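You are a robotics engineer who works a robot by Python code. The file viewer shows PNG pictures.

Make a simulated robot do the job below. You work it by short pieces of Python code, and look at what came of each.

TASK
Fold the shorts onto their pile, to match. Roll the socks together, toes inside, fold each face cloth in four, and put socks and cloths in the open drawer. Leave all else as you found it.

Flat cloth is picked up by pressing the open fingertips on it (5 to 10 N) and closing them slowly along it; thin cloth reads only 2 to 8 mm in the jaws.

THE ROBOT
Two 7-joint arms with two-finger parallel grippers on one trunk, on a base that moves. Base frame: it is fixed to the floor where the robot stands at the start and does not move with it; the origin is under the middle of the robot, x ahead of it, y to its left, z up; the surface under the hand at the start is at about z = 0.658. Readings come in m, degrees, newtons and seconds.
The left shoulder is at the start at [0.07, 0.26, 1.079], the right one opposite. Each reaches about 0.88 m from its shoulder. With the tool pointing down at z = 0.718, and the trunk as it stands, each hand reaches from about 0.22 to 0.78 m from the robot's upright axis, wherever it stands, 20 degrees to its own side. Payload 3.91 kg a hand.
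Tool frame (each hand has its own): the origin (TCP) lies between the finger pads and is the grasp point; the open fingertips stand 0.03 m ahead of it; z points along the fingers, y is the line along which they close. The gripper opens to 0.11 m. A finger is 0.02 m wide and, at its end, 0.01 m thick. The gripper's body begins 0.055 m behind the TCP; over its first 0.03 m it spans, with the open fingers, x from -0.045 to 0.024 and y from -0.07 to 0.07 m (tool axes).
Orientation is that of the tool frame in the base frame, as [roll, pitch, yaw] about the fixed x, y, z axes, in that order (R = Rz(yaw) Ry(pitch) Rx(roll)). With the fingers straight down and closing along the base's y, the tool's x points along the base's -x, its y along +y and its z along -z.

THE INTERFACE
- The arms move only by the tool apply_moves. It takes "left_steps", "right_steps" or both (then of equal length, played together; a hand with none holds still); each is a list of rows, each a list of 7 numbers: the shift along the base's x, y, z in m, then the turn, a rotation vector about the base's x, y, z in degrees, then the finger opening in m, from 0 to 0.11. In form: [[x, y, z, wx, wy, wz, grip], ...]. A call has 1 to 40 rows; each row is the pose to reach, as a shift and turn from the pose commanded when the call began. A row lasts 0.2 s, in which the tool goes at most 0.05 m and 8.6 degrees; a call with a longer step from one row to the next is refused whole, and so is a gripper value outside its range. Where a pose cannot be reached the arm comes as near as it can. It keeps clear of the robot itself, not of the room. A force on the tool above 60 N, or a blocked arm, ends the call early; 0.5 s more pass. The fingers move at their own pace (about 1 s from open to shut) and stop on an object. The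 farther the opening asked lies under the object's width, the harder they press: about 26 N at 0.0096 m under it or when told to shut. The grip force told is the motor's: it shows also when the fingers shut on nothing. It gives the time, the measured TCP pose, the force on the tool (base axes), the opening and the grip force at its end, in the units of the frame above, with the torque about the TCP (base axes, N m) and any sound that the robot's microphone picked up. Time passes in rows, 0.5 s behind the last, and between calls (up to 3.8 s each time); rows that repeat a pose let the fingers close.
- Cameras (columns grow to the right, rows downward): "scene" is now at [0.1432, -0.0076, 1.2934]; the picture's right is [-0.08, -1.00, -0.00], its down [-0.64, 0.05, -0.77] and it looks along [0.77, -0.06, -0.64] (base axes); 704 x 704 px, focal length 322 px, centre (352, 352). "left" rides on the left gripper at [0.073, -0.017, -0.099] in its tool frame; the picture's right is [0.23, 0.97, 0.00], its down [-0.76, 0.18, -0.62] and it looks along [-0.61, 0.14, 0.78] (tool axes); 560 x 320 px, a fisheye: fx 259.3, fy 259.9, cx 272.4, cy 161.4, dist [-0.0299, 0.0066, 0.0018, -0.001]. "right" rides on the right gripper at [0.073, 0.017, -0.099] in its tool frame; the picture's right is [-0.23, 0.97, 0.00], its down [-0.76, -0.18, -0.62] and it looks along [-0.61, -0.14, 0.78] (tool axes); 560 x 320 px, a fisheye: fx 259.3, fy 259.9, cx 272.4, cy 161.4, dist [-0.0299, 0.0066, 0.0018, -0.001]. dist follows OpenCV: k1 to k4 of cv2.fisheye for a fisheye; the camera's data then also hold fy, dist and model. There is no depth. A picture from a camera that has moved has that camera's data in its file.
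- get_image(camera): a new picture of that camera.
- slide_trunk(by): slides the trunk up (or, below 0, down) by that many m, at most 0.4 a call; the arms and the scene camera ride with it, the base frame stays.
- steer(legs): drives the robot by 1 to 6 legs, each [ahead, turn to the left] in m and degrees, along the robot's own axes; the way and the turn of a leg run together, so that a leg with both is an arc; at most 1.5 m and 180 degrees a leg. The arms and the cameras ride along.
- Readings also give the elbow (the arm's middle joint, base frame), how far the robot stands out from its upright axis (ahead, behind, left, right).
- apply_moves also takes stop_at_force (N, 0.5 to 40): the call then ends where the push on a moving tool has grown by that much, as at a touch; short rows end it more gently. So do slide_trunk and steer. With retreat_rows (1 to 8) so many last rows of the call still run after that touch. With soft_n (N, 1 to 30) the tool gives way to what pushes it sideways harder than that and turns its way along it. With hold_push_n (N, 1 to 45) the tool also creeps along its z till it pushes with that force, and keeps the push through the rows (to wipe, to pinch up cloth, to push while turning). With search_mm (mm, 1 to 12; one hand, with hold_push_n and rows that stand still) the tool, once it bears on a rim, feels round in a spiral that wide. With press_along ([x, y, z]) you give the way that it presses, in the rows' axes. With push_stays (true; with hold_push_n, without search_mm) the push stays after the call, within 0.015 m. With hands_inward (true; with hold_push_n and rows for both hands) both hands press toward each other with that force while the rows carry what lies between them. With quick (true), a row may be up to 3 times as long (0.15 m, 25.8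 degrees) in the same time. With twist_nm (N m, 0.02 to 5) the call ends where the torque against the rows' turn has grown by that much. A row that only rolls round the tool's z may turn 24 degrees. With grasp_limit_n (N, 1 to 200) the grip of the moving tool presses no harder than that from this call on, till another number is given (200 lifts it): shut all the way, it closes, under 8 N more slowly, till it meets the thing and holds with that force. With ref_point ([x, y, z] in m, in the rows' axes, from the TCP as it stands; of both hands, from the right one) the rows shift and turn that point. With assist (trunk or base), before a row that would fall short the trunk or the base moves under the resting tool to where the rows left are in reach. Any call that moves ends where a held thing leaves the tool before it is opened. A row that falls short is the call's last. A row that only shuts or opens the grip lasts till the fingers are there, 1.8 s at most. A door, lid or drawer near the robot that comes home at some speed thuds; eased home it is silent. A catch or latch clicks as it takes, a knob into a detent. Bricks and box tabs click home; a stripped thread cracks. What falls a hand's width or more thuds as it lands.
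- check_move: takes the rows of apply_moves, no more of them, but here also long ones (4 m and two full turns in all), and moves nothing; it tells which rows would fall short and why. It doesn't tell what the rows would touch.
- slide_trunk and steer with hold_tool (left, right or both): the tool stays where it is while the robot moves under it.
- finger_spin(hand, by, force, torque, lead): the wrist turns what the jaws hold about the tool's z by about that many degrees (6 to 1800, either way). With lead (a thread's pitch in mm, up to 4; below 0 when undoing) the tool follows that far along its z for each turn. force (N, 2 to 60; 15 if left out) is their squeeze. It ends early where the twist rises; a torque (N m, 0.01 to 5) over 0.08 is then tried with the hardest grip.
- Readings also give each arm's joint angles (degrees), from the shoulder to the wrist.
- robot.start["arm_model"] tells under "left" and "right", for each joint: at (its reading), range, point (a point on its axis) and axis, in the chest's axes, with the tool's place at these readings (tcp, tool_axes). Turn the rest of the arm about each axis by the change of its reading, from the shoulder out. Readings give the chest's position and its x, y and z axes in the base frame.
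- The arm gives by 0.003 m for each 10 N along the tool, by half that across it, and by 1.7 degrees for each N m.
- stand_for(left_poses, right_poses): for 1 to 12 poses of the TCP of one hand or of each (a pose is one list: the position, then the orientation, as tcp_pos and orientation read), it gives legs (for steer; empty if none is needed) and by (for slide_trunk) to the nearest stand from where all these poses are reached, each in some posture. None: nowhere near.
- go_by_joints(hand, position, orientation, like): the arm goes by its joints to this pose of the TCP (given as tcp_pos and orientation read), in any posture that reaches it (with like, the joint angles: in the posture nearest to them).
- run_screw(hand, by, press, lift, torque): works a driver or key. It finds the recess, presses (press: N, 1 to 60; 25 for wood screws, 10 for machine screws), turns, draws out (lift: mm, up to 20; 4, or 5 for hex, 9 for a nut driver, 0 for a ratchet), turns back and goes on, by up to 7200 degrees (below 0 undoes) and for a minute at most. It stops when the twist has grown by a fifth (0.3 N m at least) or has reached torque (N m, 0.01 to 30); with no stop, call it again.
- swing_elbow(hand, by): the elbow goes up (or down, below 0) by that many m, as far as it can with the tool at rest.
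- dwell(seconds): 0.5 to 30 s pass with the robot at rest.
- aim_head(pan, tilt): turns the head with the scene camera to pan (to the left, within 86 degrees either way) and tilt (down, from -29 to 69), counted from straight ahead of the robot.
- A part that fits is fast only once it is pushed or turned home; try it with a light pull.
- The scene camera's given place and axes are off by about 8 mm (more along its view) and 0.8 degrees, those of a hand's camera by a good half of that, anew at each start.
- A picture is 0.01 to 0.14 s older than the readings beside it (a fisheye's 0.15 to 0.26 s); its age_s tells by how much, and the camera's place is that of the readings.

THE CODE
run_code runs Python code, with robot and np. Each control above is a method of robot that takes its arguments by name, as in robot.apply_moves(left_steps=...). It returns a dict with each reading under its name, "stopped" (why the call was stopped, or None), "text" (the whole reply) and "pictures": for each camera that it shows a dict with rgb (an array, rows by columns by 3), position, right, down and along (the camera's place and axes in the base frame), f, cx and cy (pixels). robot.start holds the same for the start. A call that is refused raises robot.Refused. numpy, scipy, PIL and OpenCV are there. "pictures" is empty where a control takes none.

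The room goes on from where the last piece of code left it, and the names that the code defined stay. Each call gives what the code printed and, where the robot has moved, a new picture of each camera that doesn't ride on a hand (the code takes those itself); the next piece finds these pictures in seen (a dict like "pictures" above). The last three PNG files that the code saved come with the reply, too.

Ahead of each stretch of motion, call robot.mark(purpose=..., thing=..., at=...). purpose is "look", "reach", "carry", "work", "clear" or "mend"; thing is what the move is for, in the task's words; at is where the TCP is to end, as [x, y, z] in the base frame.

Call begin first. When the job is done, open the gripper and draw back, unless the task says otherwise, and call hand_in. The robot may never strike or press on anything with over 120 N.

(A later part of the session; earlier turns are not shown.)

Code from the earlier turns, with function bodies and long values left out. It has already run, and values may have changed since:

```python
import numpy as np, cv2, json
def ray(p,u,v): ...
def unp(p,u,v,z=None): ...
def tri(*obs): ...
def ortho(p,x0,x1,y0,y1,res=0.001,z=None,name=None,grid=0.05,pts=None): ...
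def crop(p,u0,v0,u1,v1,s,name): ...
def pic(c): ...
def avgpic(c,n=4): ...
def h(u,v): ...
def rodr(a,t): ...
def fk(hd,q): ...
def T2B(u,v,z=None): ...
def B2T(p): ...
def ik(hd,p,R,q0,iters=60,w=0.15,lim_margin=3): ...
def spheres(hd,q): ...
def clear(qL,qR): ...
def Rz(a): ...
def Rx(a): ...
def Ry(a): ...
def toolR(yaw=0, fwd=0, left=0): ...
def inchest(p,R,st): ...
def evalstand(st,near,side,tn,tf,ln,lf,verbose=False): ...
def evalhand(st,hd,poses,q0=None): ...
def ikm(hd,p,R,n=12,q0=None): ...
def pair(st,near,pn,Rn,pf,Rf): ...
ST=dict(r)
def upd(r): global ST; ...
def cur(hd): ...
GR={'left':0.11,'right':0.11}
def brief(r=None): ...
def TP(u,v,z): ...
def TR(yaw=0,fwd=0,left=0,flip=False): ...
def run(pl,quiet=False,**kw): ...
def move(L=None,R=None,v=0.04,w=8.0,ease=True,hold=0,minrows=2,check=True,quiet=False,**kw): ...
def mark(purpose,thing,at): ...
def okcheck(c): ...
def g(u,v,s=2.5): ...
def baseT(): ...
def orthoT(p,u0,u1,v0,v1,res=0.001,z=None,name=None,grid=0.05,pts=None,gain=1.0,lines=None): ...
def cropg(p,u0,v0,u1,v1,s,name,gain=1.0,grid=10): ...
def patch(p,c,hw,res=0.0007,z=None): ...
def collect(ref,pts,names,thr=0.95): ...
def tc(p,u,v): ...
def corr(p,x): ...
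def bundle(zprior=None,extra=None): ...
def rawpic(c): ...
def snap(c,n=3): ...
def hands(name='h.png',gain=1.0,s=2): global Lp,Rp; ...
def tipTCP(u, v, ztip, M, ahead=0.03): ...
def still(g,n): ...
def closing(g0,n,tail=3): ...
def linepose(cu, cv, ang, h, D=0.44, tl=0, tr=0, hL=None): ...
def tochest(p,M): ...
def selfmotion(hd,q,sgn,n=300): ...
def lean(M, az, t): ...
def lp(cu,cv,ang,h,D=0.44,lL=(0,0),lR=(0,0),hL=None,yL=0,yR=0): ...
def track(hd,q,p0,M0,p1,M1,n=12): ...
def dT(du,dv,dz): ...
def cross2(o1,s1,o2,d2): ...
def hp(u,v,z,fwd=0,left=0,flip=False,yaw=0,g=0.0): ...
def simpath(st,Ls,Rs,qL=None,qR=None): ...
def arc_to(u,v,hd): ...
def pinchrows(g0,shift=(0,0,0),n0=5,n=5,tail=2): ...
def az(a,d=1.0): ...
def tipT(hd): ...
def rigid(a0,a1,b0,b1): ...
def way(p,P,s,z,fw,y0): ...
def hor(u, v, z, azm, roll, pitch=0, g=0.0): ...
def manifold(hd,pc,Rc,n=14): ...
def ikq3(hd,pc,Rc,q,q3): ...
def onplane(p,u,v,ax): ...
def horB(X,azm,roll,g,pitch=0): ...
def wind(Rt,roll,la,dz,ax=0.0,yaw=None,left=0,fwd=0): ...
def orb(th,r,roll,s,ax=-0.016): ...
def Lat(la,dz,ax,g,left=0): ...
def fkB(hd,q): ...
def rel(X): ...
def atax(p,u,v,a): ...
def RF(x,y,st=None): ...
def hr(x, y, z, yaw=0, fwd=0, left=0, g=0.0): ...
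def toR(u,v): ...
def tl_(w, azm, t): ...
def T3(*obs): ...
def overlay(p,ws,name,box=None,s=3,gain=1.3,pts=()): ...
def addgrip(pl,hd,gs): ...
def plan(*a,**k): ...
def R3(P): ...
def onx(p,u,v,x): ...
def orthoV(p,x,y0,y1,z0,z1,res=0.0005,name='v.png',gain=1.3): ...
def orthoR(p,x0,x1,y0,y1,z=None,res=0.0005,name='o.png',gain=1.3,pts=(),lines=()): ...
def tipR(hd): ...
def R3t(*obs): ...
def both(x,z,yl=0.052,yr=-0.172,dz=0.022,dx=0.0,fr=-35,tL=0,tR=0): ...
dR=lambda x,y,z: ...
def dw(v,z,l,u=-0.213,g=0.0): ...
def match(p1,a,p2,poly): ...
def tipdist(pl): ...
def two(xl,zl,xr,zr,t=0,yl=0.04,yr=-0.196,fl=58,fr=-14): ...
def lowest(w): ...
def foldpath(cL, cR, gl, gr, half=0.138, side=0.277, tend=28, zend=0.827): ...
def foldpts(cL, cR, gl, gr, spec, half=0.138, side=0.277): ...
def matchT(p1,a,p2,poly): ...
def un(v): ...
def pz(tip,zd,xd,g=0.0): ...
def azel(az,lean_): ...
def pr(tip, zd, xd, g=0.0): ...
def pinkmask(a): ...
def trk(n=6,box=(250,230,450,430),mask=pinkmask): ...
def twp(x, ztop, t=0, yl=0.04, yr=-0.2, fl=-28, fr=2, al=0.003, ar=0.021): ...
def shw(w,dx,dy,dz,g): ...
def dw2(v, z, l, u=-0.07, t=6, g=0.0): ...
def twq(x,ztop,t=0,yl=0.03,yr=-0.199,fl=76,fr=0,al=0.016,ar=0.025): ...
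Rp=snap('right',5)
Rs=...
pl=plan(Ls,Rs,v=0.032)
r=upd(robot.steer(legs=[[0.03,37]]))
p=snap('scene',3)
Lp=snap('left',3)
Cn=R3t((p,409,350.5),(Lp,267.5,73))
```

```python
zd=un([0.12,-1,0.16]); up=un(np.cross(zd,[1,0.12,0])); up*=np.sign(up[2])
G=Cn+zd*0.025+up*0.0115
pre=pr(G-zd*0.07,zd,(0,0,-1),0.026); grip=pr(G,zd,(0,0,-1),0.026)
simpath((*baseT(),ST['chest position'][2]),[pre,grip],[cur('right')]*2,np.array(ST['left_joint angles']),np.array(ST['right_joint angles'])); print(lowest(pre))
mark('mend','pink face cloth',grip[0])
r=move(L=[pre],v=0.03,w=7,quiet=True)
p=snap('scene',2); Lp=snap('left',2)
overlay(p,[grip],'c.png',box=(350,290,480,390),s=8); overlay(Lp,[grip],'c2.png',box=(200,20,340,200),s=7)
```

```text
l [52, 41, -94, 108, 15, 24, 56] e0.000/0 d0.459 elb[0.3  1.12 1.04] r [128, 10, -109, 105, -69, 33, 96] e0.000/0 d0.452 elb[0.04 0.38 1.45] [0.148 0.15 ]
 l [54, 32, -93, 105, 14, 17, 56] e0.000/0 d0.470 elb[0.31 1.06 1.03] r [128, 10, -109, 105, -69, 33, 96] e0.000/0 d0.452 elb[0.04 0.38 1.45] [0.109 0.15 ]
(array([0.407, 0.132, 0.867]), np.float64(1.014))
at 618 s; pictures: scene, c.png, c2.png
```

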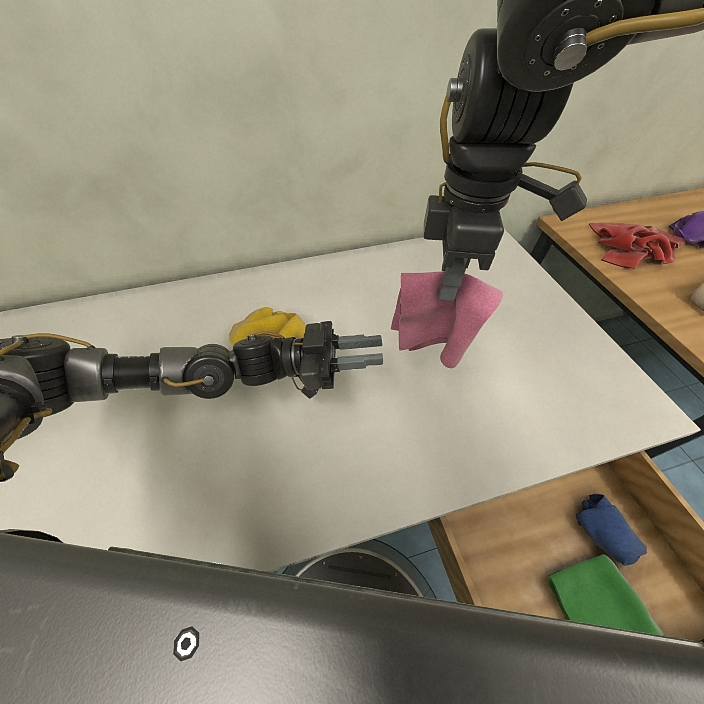

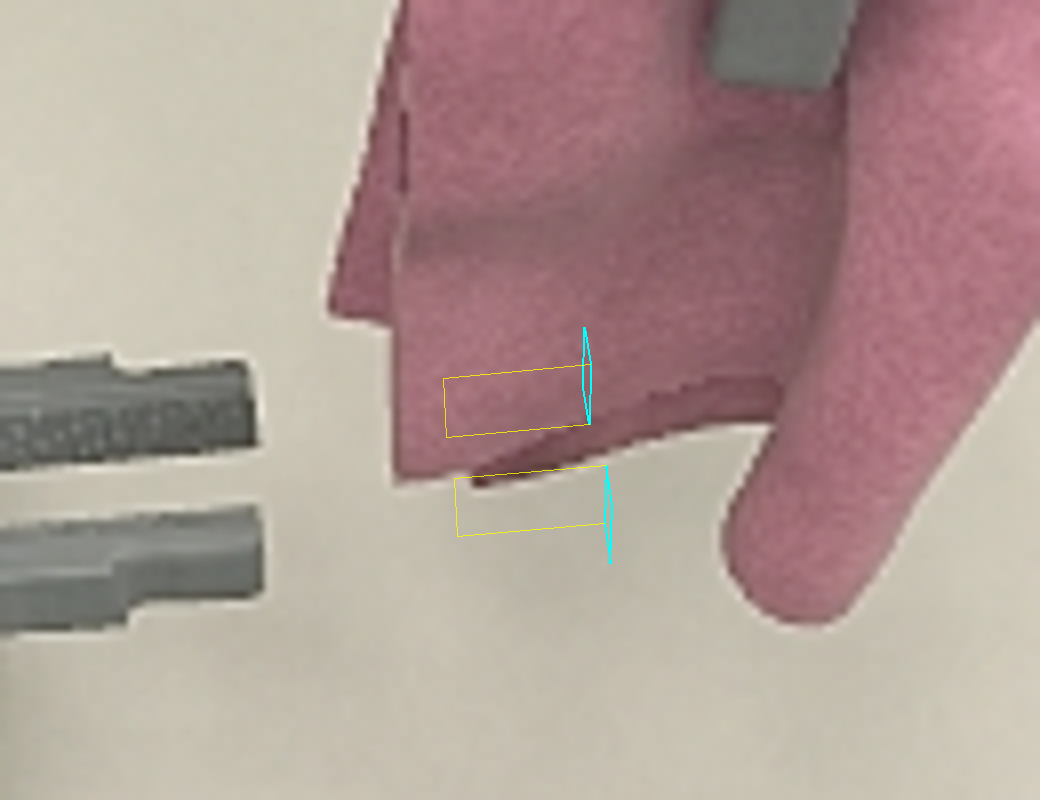

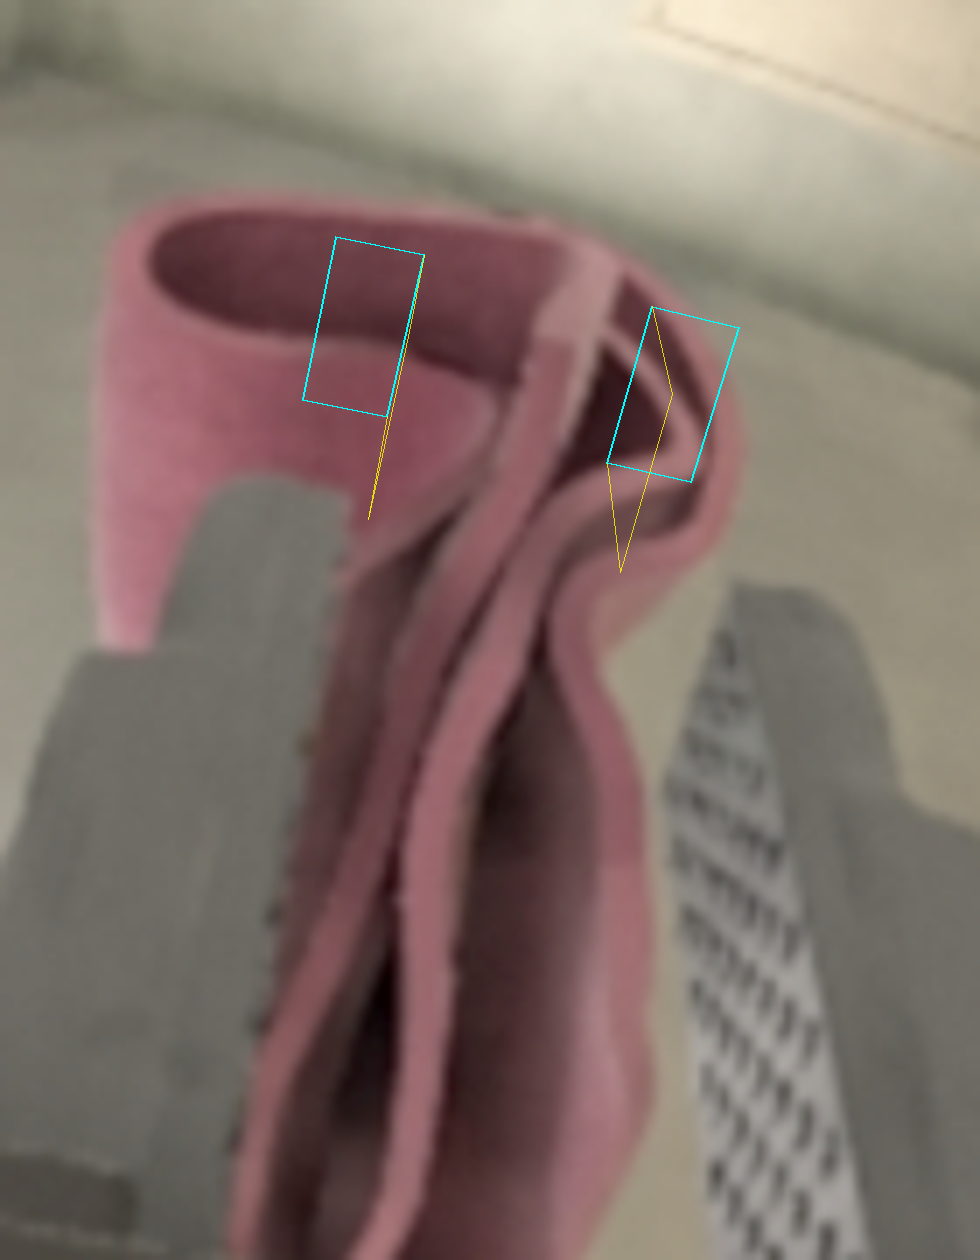

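```python
import inspect
print(brief(ST) if False else '')
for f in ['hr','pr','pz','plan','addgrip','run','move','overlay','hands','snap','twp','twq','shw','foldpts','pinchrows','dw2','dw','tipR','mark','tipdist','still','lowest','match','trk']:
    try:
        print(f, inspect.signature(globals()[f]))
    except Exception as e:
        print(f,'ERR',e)
print(grip, G, zd, Cn)
print(tipR('left'), tipR('right'), GR)
hands(1.0)
```

```text
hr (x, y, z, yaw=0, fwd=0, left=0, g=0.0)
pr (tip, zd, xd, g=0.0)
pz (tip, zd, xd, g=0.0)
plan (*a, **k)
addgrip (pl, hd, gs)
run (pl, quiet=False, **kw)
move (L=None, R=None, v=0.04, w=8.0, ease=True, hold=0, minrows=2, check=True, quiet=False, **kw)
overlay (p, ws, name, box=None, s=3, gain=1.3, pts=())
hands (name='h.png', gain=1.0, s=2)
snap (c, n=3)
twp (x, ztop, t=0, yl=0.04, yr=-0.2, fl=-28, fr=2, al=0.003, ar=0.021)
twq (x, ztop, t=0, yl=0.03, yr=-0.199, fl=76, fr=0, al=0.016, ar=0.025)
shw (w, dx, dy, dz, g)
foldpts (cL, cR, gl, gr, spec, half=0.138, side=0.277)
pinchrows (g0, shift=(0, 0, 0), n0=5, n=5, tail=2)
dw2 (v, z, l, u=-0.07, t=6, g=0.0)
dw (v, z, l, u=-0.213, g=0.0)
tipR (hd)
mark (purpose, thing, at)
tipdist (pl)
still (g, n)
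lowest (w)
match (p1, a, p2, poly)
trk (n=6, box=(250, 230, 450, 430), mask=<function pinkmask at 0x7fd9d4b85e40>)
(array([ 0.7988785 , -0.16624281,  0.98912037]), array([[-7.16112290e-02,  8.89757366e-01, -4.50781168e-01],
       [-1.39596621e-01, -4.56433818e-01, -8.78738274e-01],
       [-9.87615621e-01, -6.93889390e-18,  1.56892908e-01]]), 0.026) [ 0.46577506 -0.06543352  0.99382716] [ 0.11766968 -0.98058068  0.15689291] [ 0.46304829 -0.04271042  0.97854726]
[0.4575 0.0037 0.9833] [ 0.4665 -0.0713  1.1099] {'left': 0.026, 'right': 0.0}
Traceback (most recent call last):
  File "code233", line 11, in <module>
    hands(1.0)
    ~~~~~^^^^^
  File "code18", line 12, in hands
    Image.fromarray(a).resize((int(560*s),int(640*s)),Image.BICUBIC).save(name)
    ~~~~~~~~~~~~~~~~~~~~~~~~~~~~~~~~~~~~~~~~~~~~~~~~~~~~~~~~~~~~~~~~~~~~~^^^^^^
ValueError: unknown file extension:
at 618 s; pictures: none, as the robot has not moved
```

```python
hands(gain=1.2)
S=snap('scene')
cropg(S,250,200,470,450,4,'s.png',1.3)
```

```text
at 618 s; pictures: h.png, s.png
```

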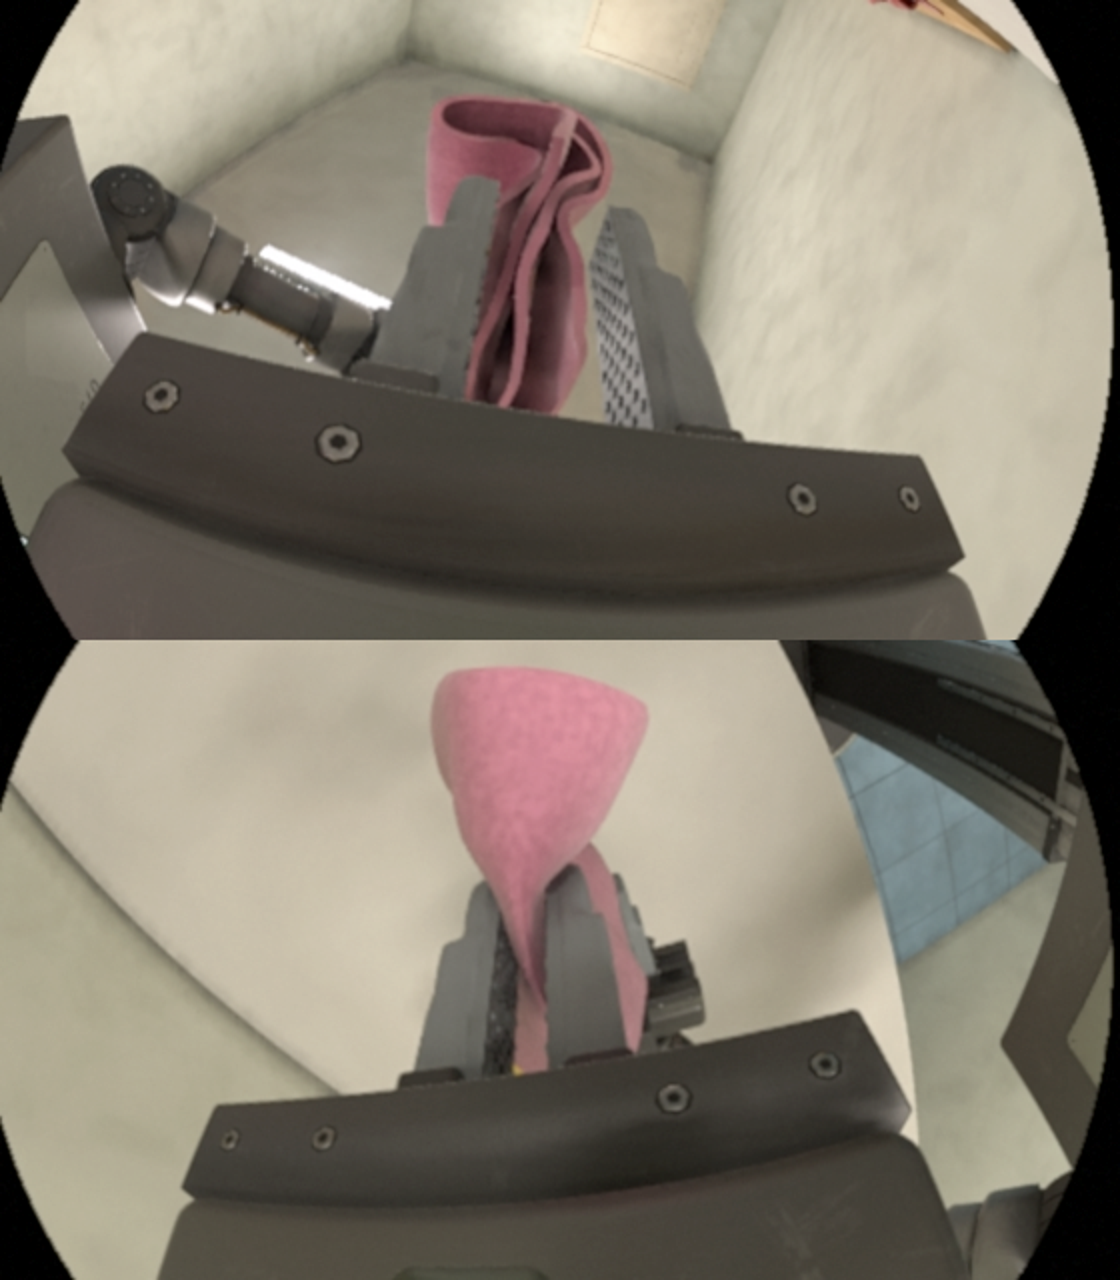

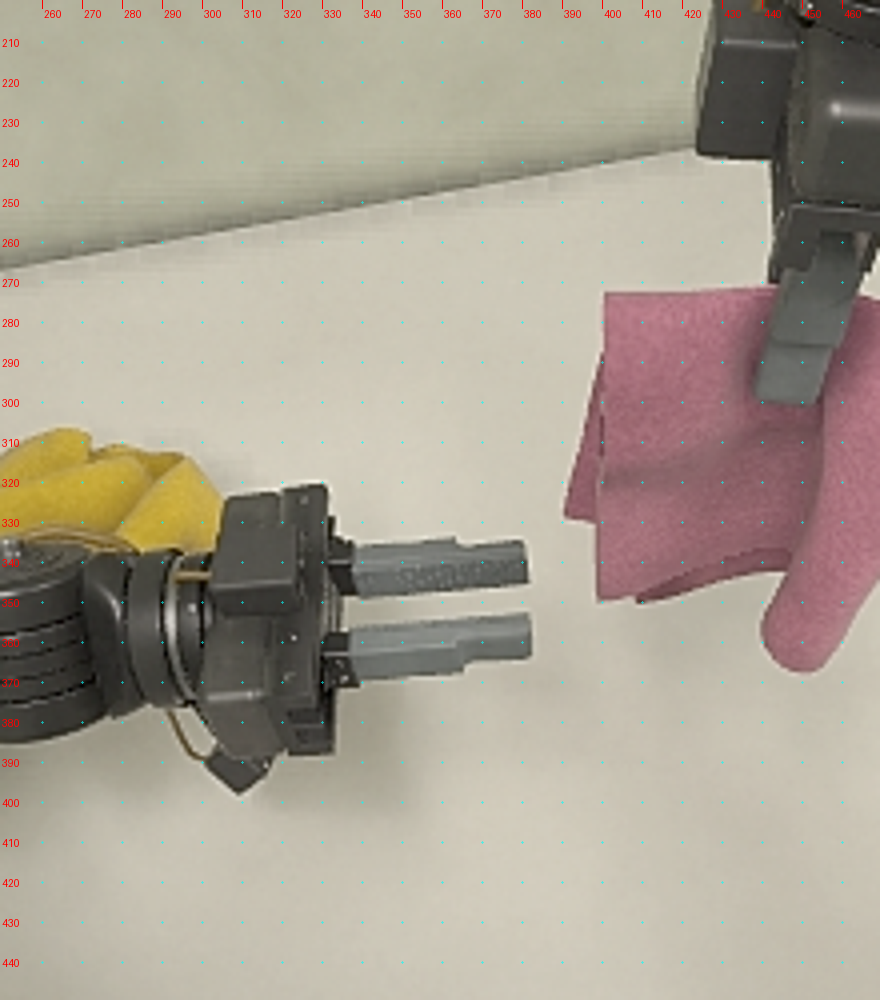

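```python
xd=grip[1][:,0]
print(xd, Rz(-baseT()[2])@xd)
G2=G+np.array([0.003,0,0])
d=dR(0.003,0,0)
grip2=(grip[0]+d,grip[1],grip[2])
overlay(S,[grip2],'o1.png',box=(350,250,470,380),s=8)
overlay(Lp,[grip2],'o2.png',box=(190,30,370,220),s=6)
```

```text
[-0.07161123 -0.13959662 -0.98761562] [-0.00809417 -0.15668398 -0.98761562]
at 618 s; pictures: o1.png, o2.png
```

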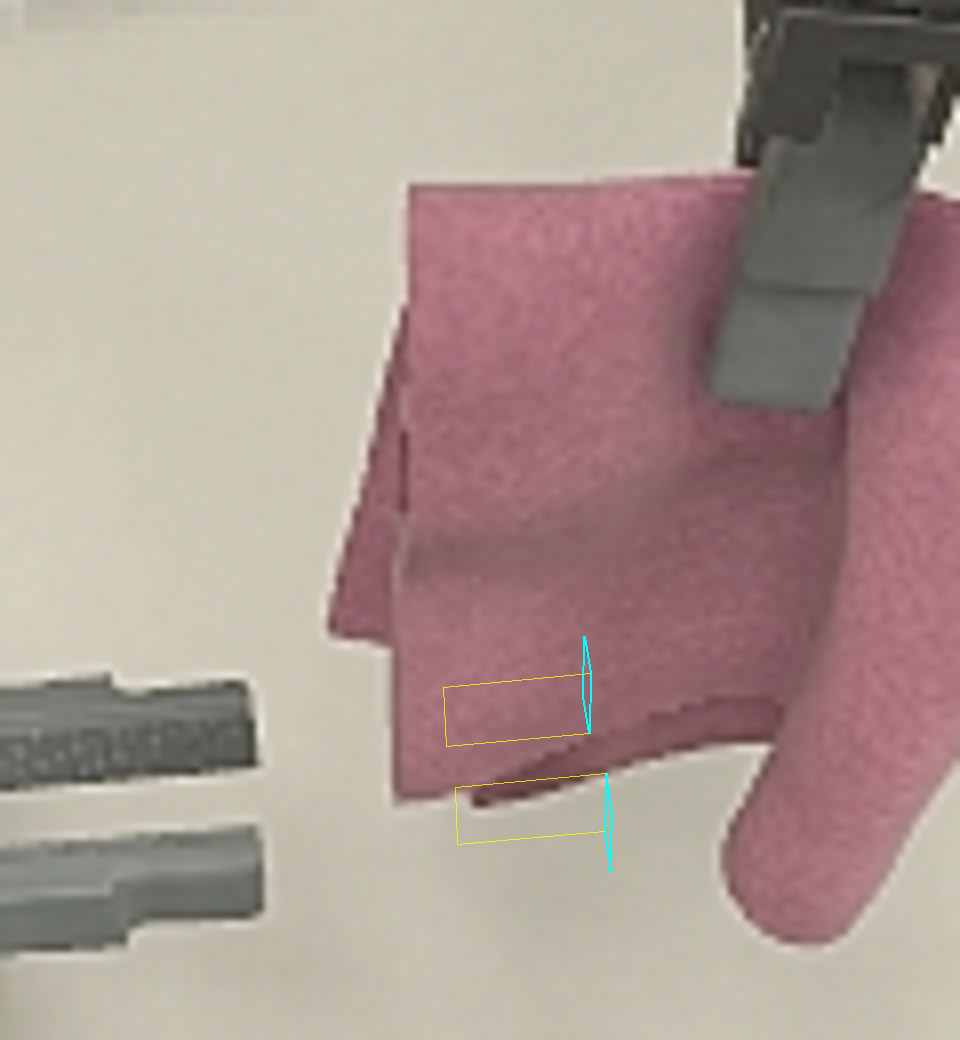

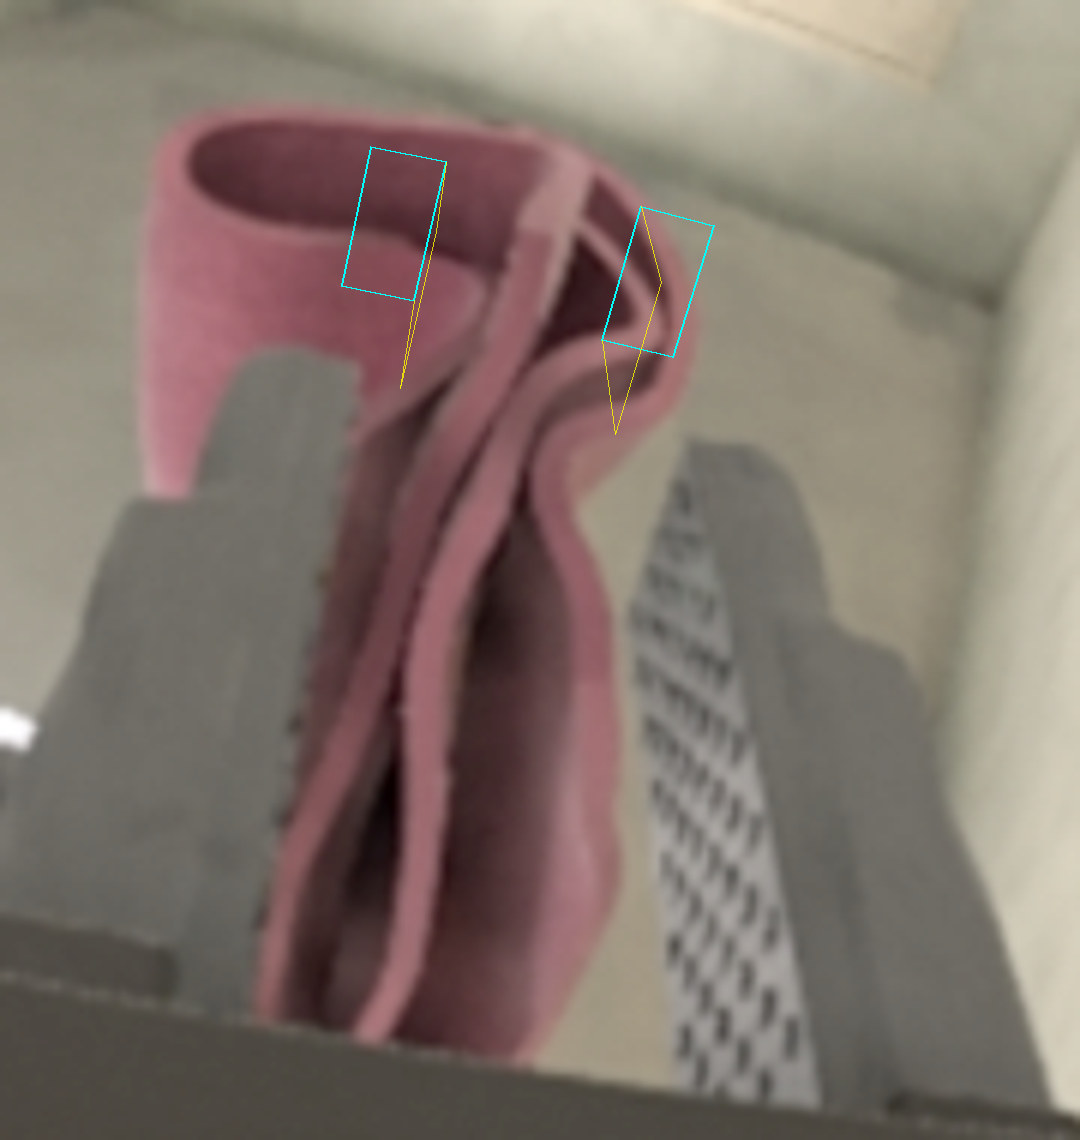

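```python
mark('mend','pink face cloth corner',grip2[0])
pl=plan([grip2],None,v=0.016); pl=addgrip(pl,'left',[0.0]); r=run(pl)
hands(gain=1.2)
S=snap('scene'); cropg(S,330,230,500,400,6,'s.png',1.3)
```

```text
t 620.7 stopped: None | base T [-0.18   0.801] -24.2 chest z 1.2269 out [0.53, 0.28, 0.5, 0.36]
  left T [0.2302 0.5781 0.9886] [-2.8, 81.0, -119.8] F [0.5, 1.0, 0.3] w 0.0032 gf 26.1 q [54, 32, -92, 104, 14, 17, 57] elb [0.31 1.06 1.03]
  right T [0.2169 0.5448 1.1399] [179.8, 0.0, -124.2] F [-0.1, 0.3, -0.4] w 0.0105 gf 11.8 q [128, 10, -109, 105, -69, 33, 95] elb [0.04 0.38 1.45]
  > left joints allow a turn about the tool's z of: [240.0, -120.0]
at 621 s; pictures: scene, h.png, s.png
```

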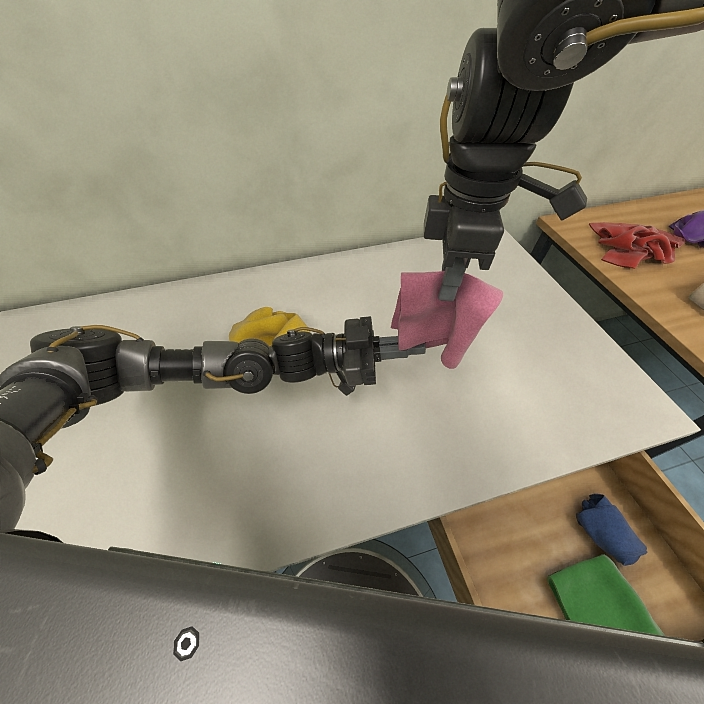

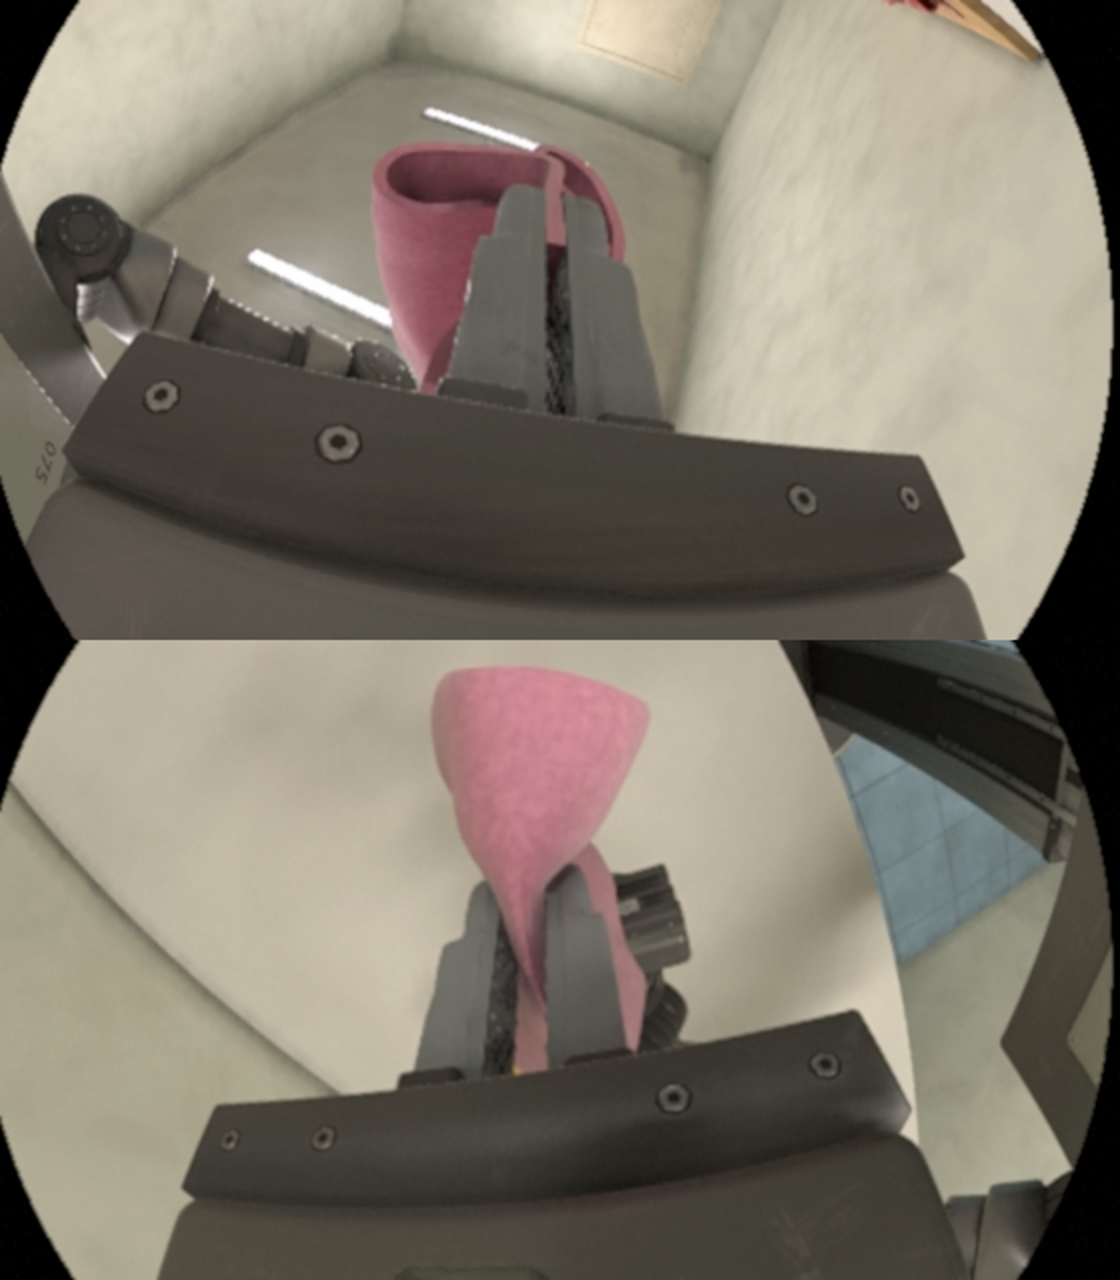

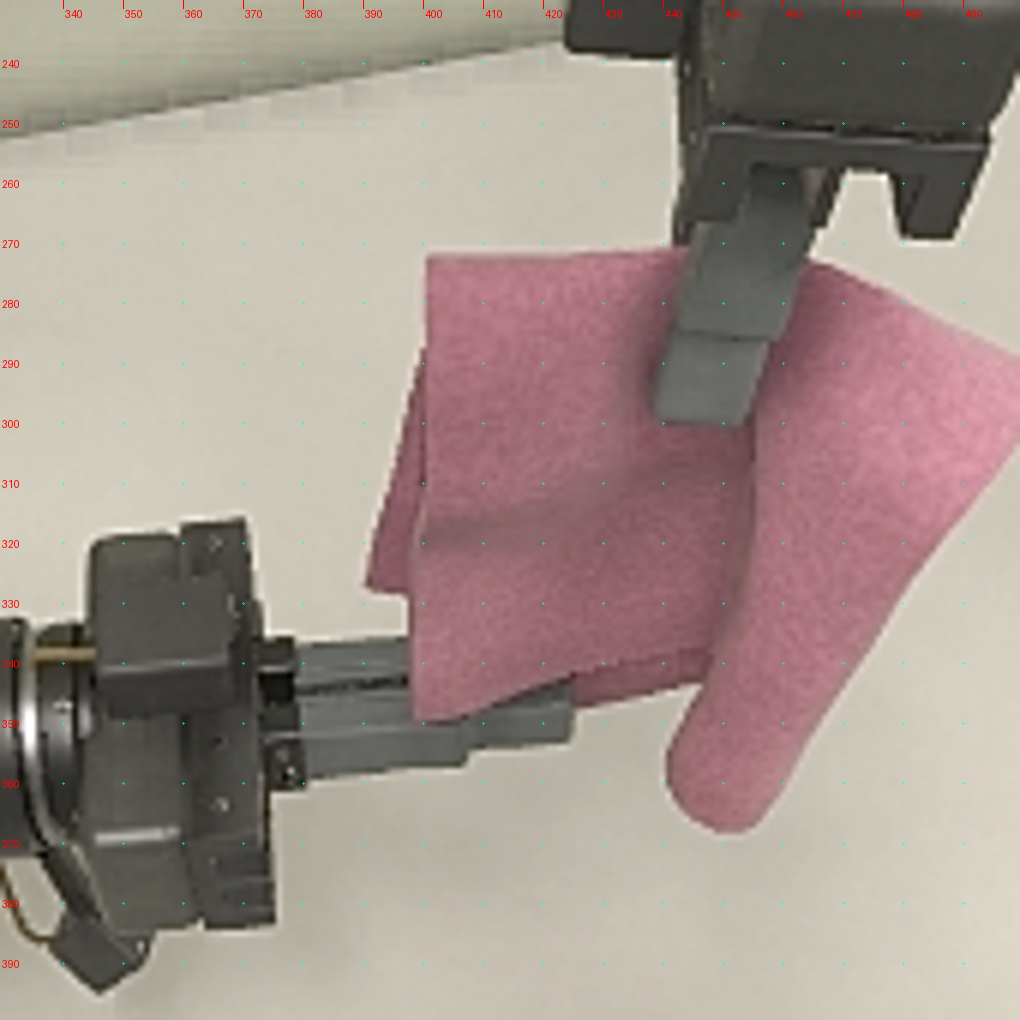

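```python
Ls=[hr(0.472,0,1.0,yaw=86,fwd=-75),hr(0.47,0.035,1.07,yaw=80,fwd=-52)]
Rs=[hr(0.476,-0.075,1.095,yaw=-90,fwd=-5),hr(0.474,-0.095,1.06,yaw=-90,fwd=-18)]
pl=plan(Ls,Rs,v=0.022)
print(len(pl['left_steps']),tipdist(pl))
c=robot.check_move(**pl); print(c['text'][:400])
```

```text
9 [0.118 0.119 0.12  0.121 0.12  0.117 0.119 0.126 0.13 ]
every row is in reach
at 621 s; pictures: scene
```

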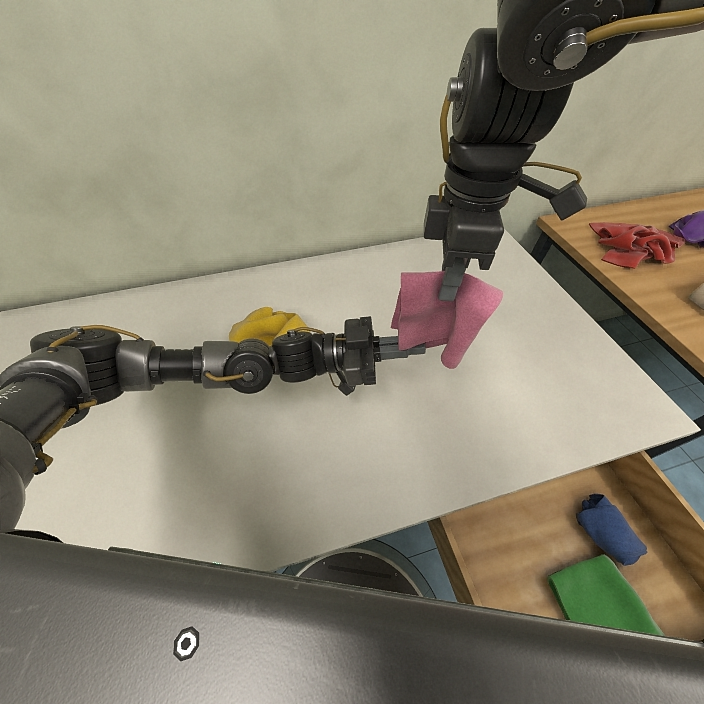

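```python
mark('mend','pink face cloth',Ls[-1][0])
pl=addgrip(pl,'right',[0.035]); r=run(pl)
hands(gain=1.2)
```

```text
t 623.3 stopped: None | base T [-0.18   0.801] -24.1 chest z 1.227 out [0.55, 0.28, 0.54, 0.48]
  left T [0.2768 0.6596 1.0881] [179.9, 52.0, 45.5] F [0.5, 0.7, -0.3] w 0.0035 gf 13.4 q [99, 39, -98, 112, -34, 25, 77] elb [0.36 1.08 1.27]
  right T [0.2097 0.5116 1.0883] [-179.8, 18.0, -123.9] F [0.1, 0.6, 0.2] w 0.0347 gf 0.1 q [117, 27, -107, 114, -57, 20, 92] elb [0.   0.27 1.38]
  > left joints allow a turn about the tool's z of: [260.0, -100.0]
  > right joints allow a turn about the tool's z of: [80.0, -270.0]
at 624 s; pictures: scene, h.png
```

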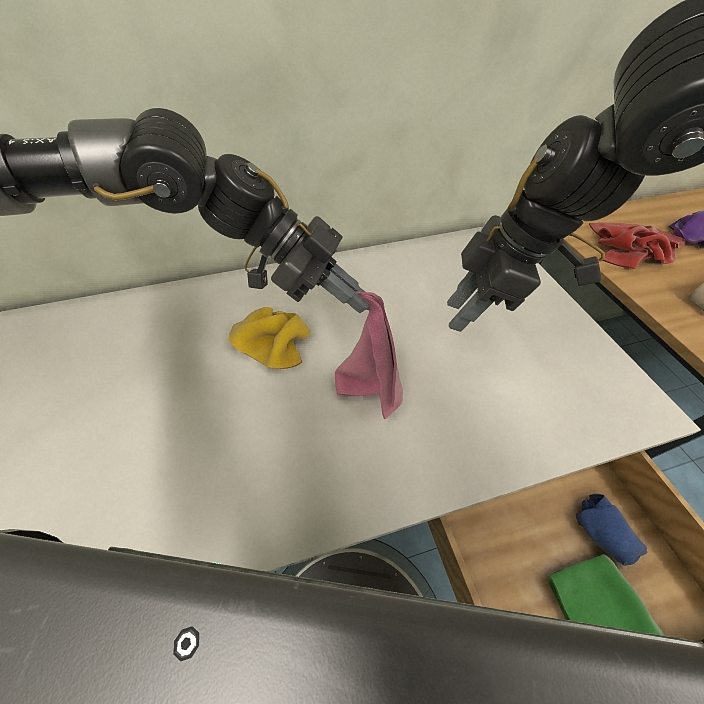

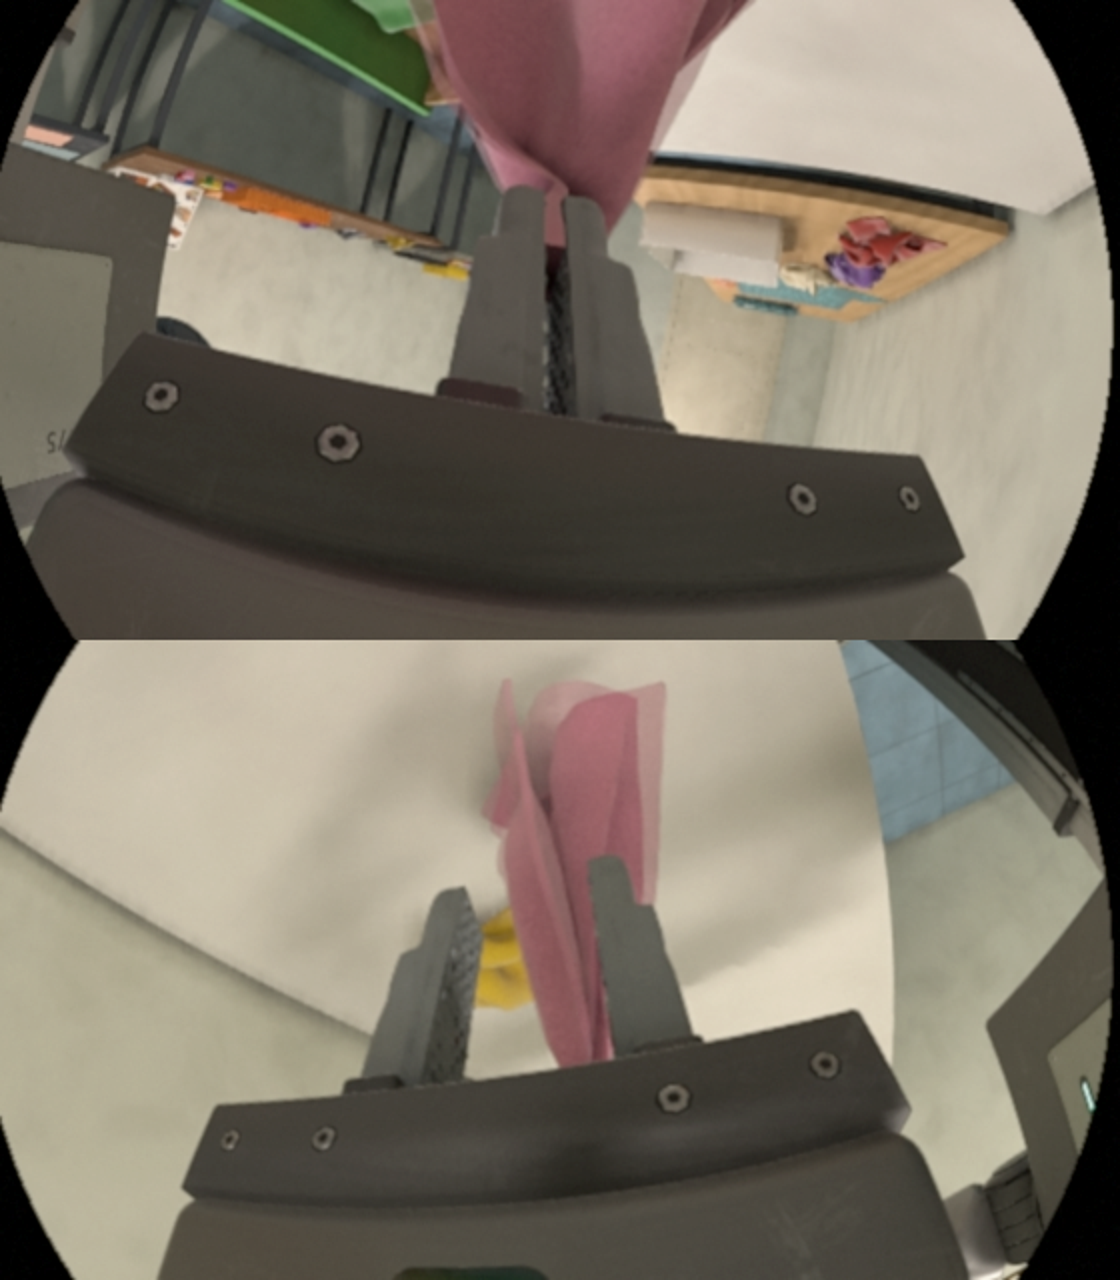

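```python
S=snap('scene'); cropg(S,310,260,440,430,7,'s.png',1.3)
hands(gain=1.2)
cropg(Rp,200,0,380,230,5,'r.png',1.2)
```

```text
at 629 s; pictures: s.png, h.png, r.png
```

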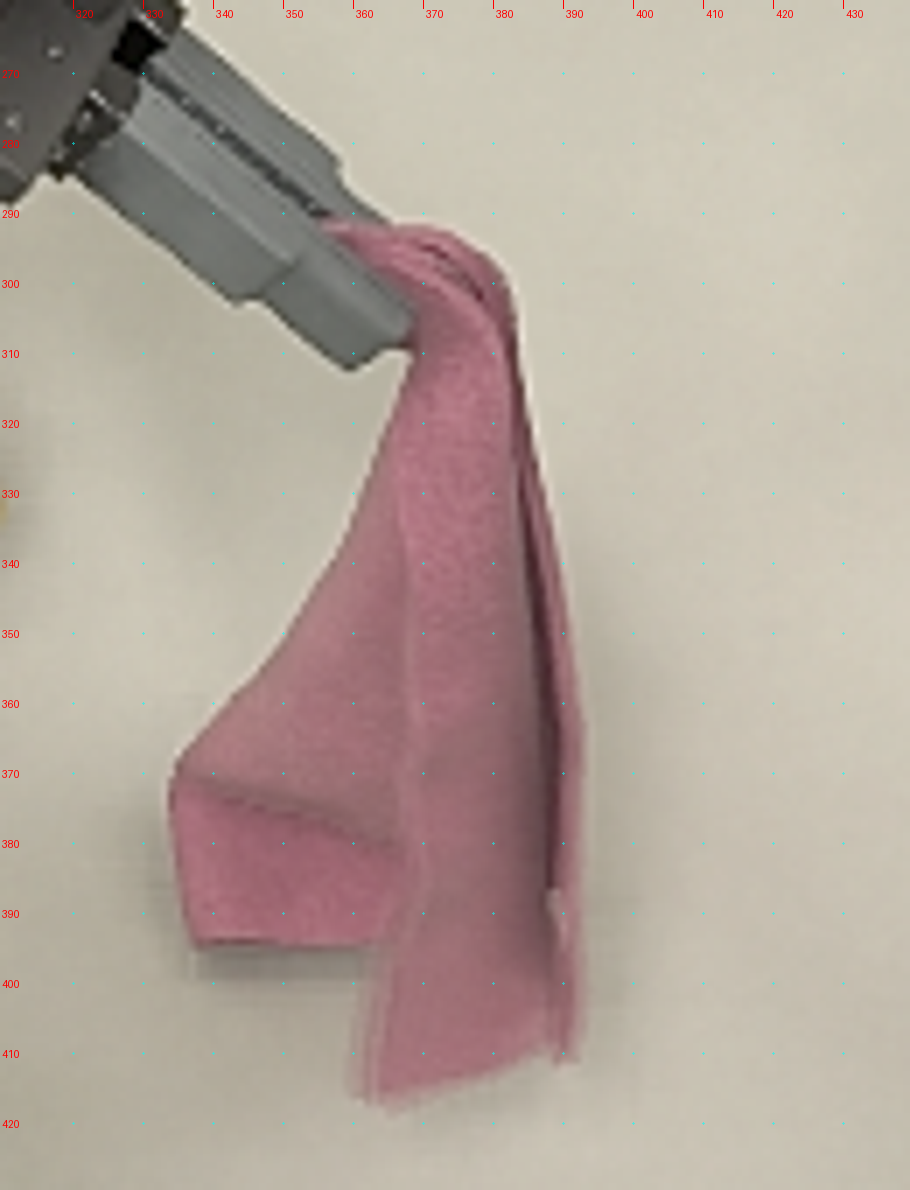

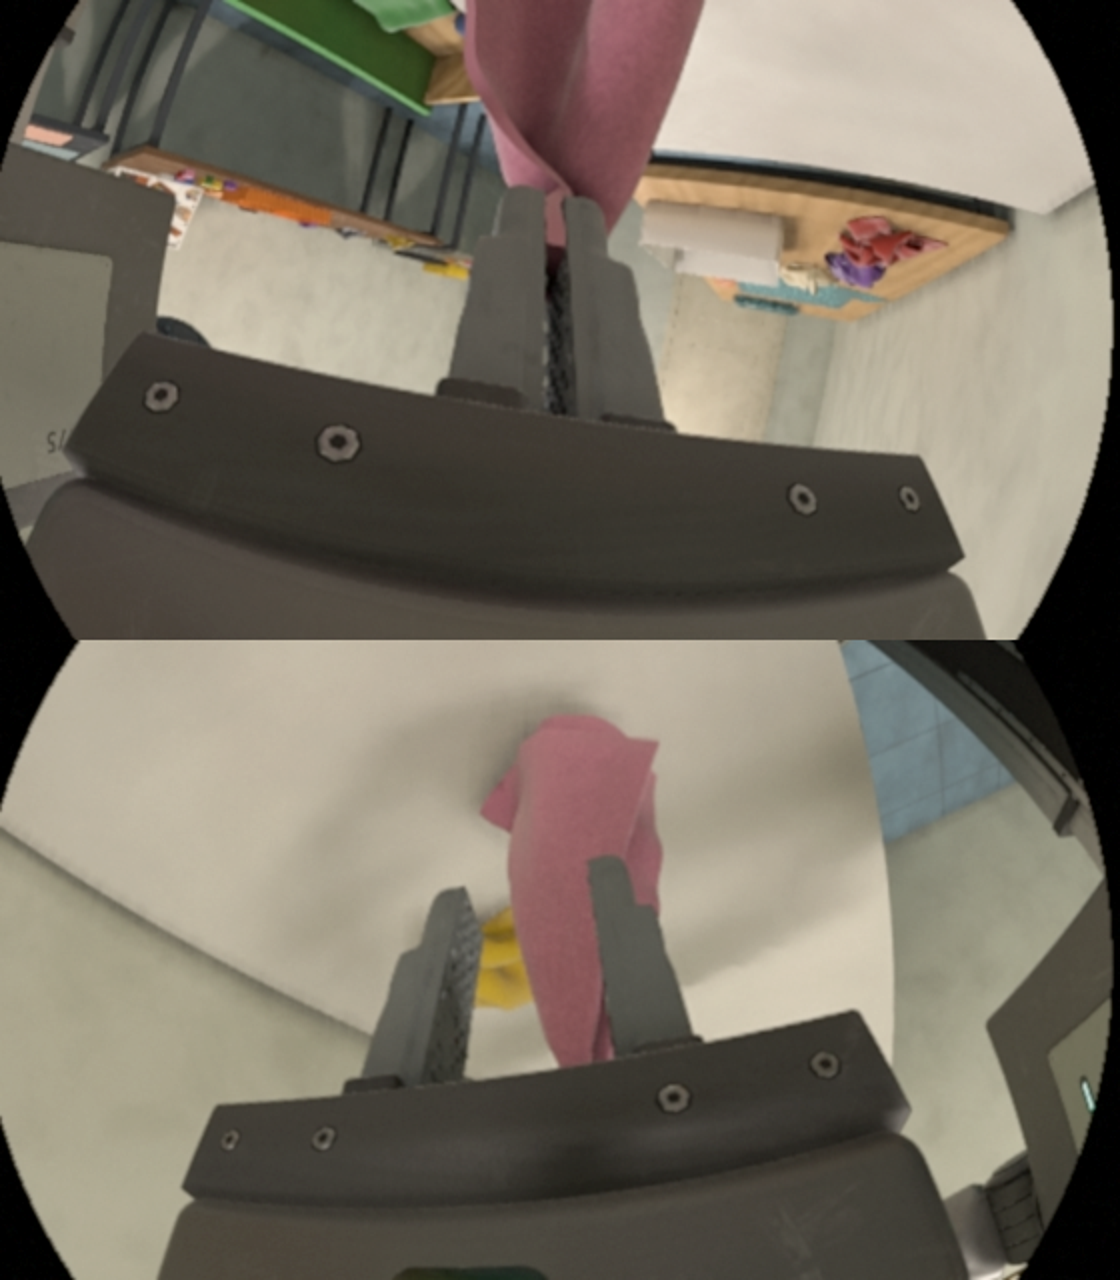

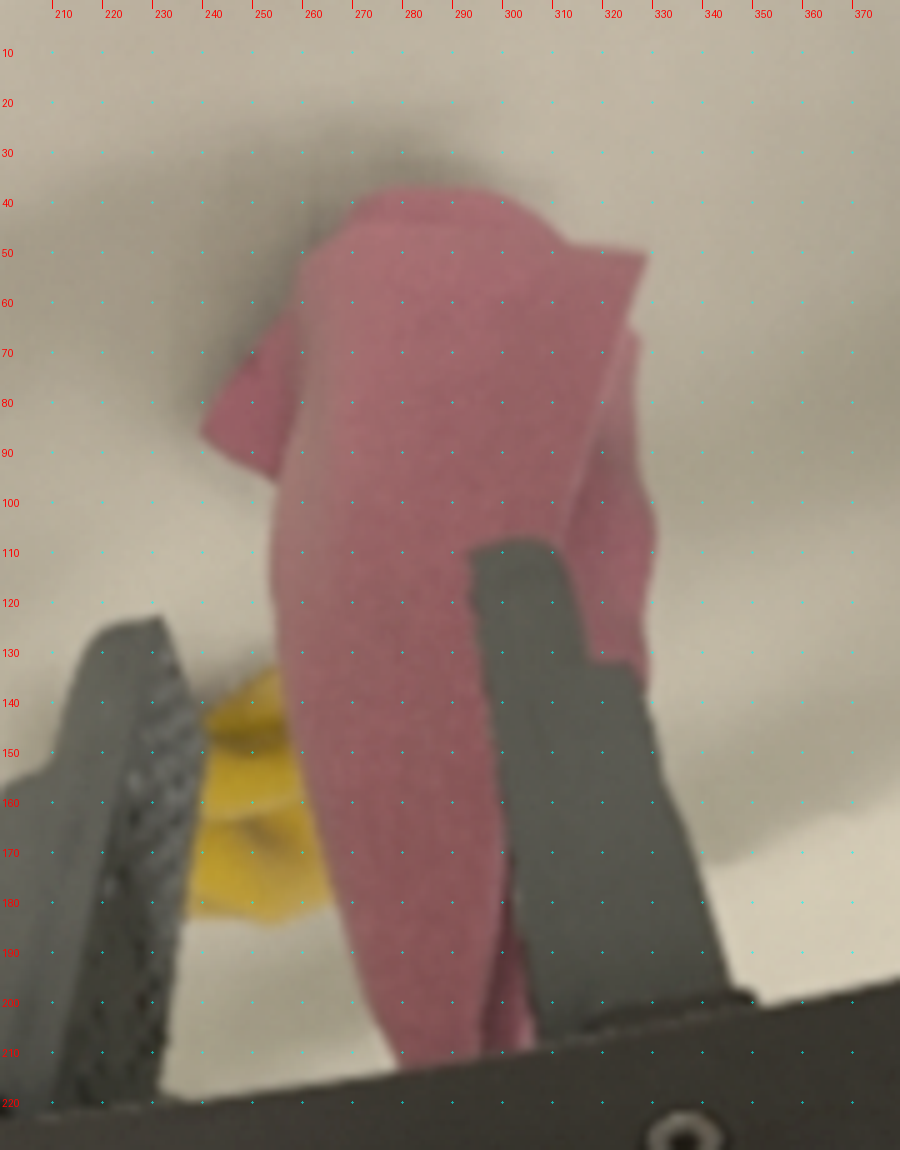

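```python
Ls=[hr(0.49,0.045,1.15,yaw=105,fwd=-49),hr(0.525,0.06,1.205,yaw=146,fwd=-44)]
Rs=[hr(0.472,-0.13,1.035,yaw=-94,fwd=-38,g=0.03),hr(0.47,-0.14,1.0,yaw=-102,fwd=-58,g=0.028)]
pl=plan(Ls,Rs,v=0.016,w=5)
c=robot.check_move(**pl); print(len(pl['left_steps']),c['text'][:600])
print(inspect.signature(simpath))
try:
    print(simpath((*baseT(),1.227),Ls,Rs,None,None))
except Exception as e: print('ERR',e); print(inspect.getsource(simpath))
```

```text
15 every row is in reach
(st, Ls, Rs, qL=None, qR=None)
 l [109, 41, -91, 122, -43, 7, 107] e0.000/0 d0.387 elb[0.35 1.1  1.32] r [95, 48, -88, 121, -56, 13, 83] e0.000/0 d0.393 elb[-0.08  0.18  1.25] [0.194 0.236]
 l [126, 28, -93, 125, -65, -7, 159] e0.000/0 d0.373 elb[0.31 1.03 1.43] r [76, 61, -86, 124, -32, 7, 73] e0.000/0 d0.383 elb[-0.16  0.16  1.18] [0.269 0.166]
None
at 629 s; pictures: scene
```

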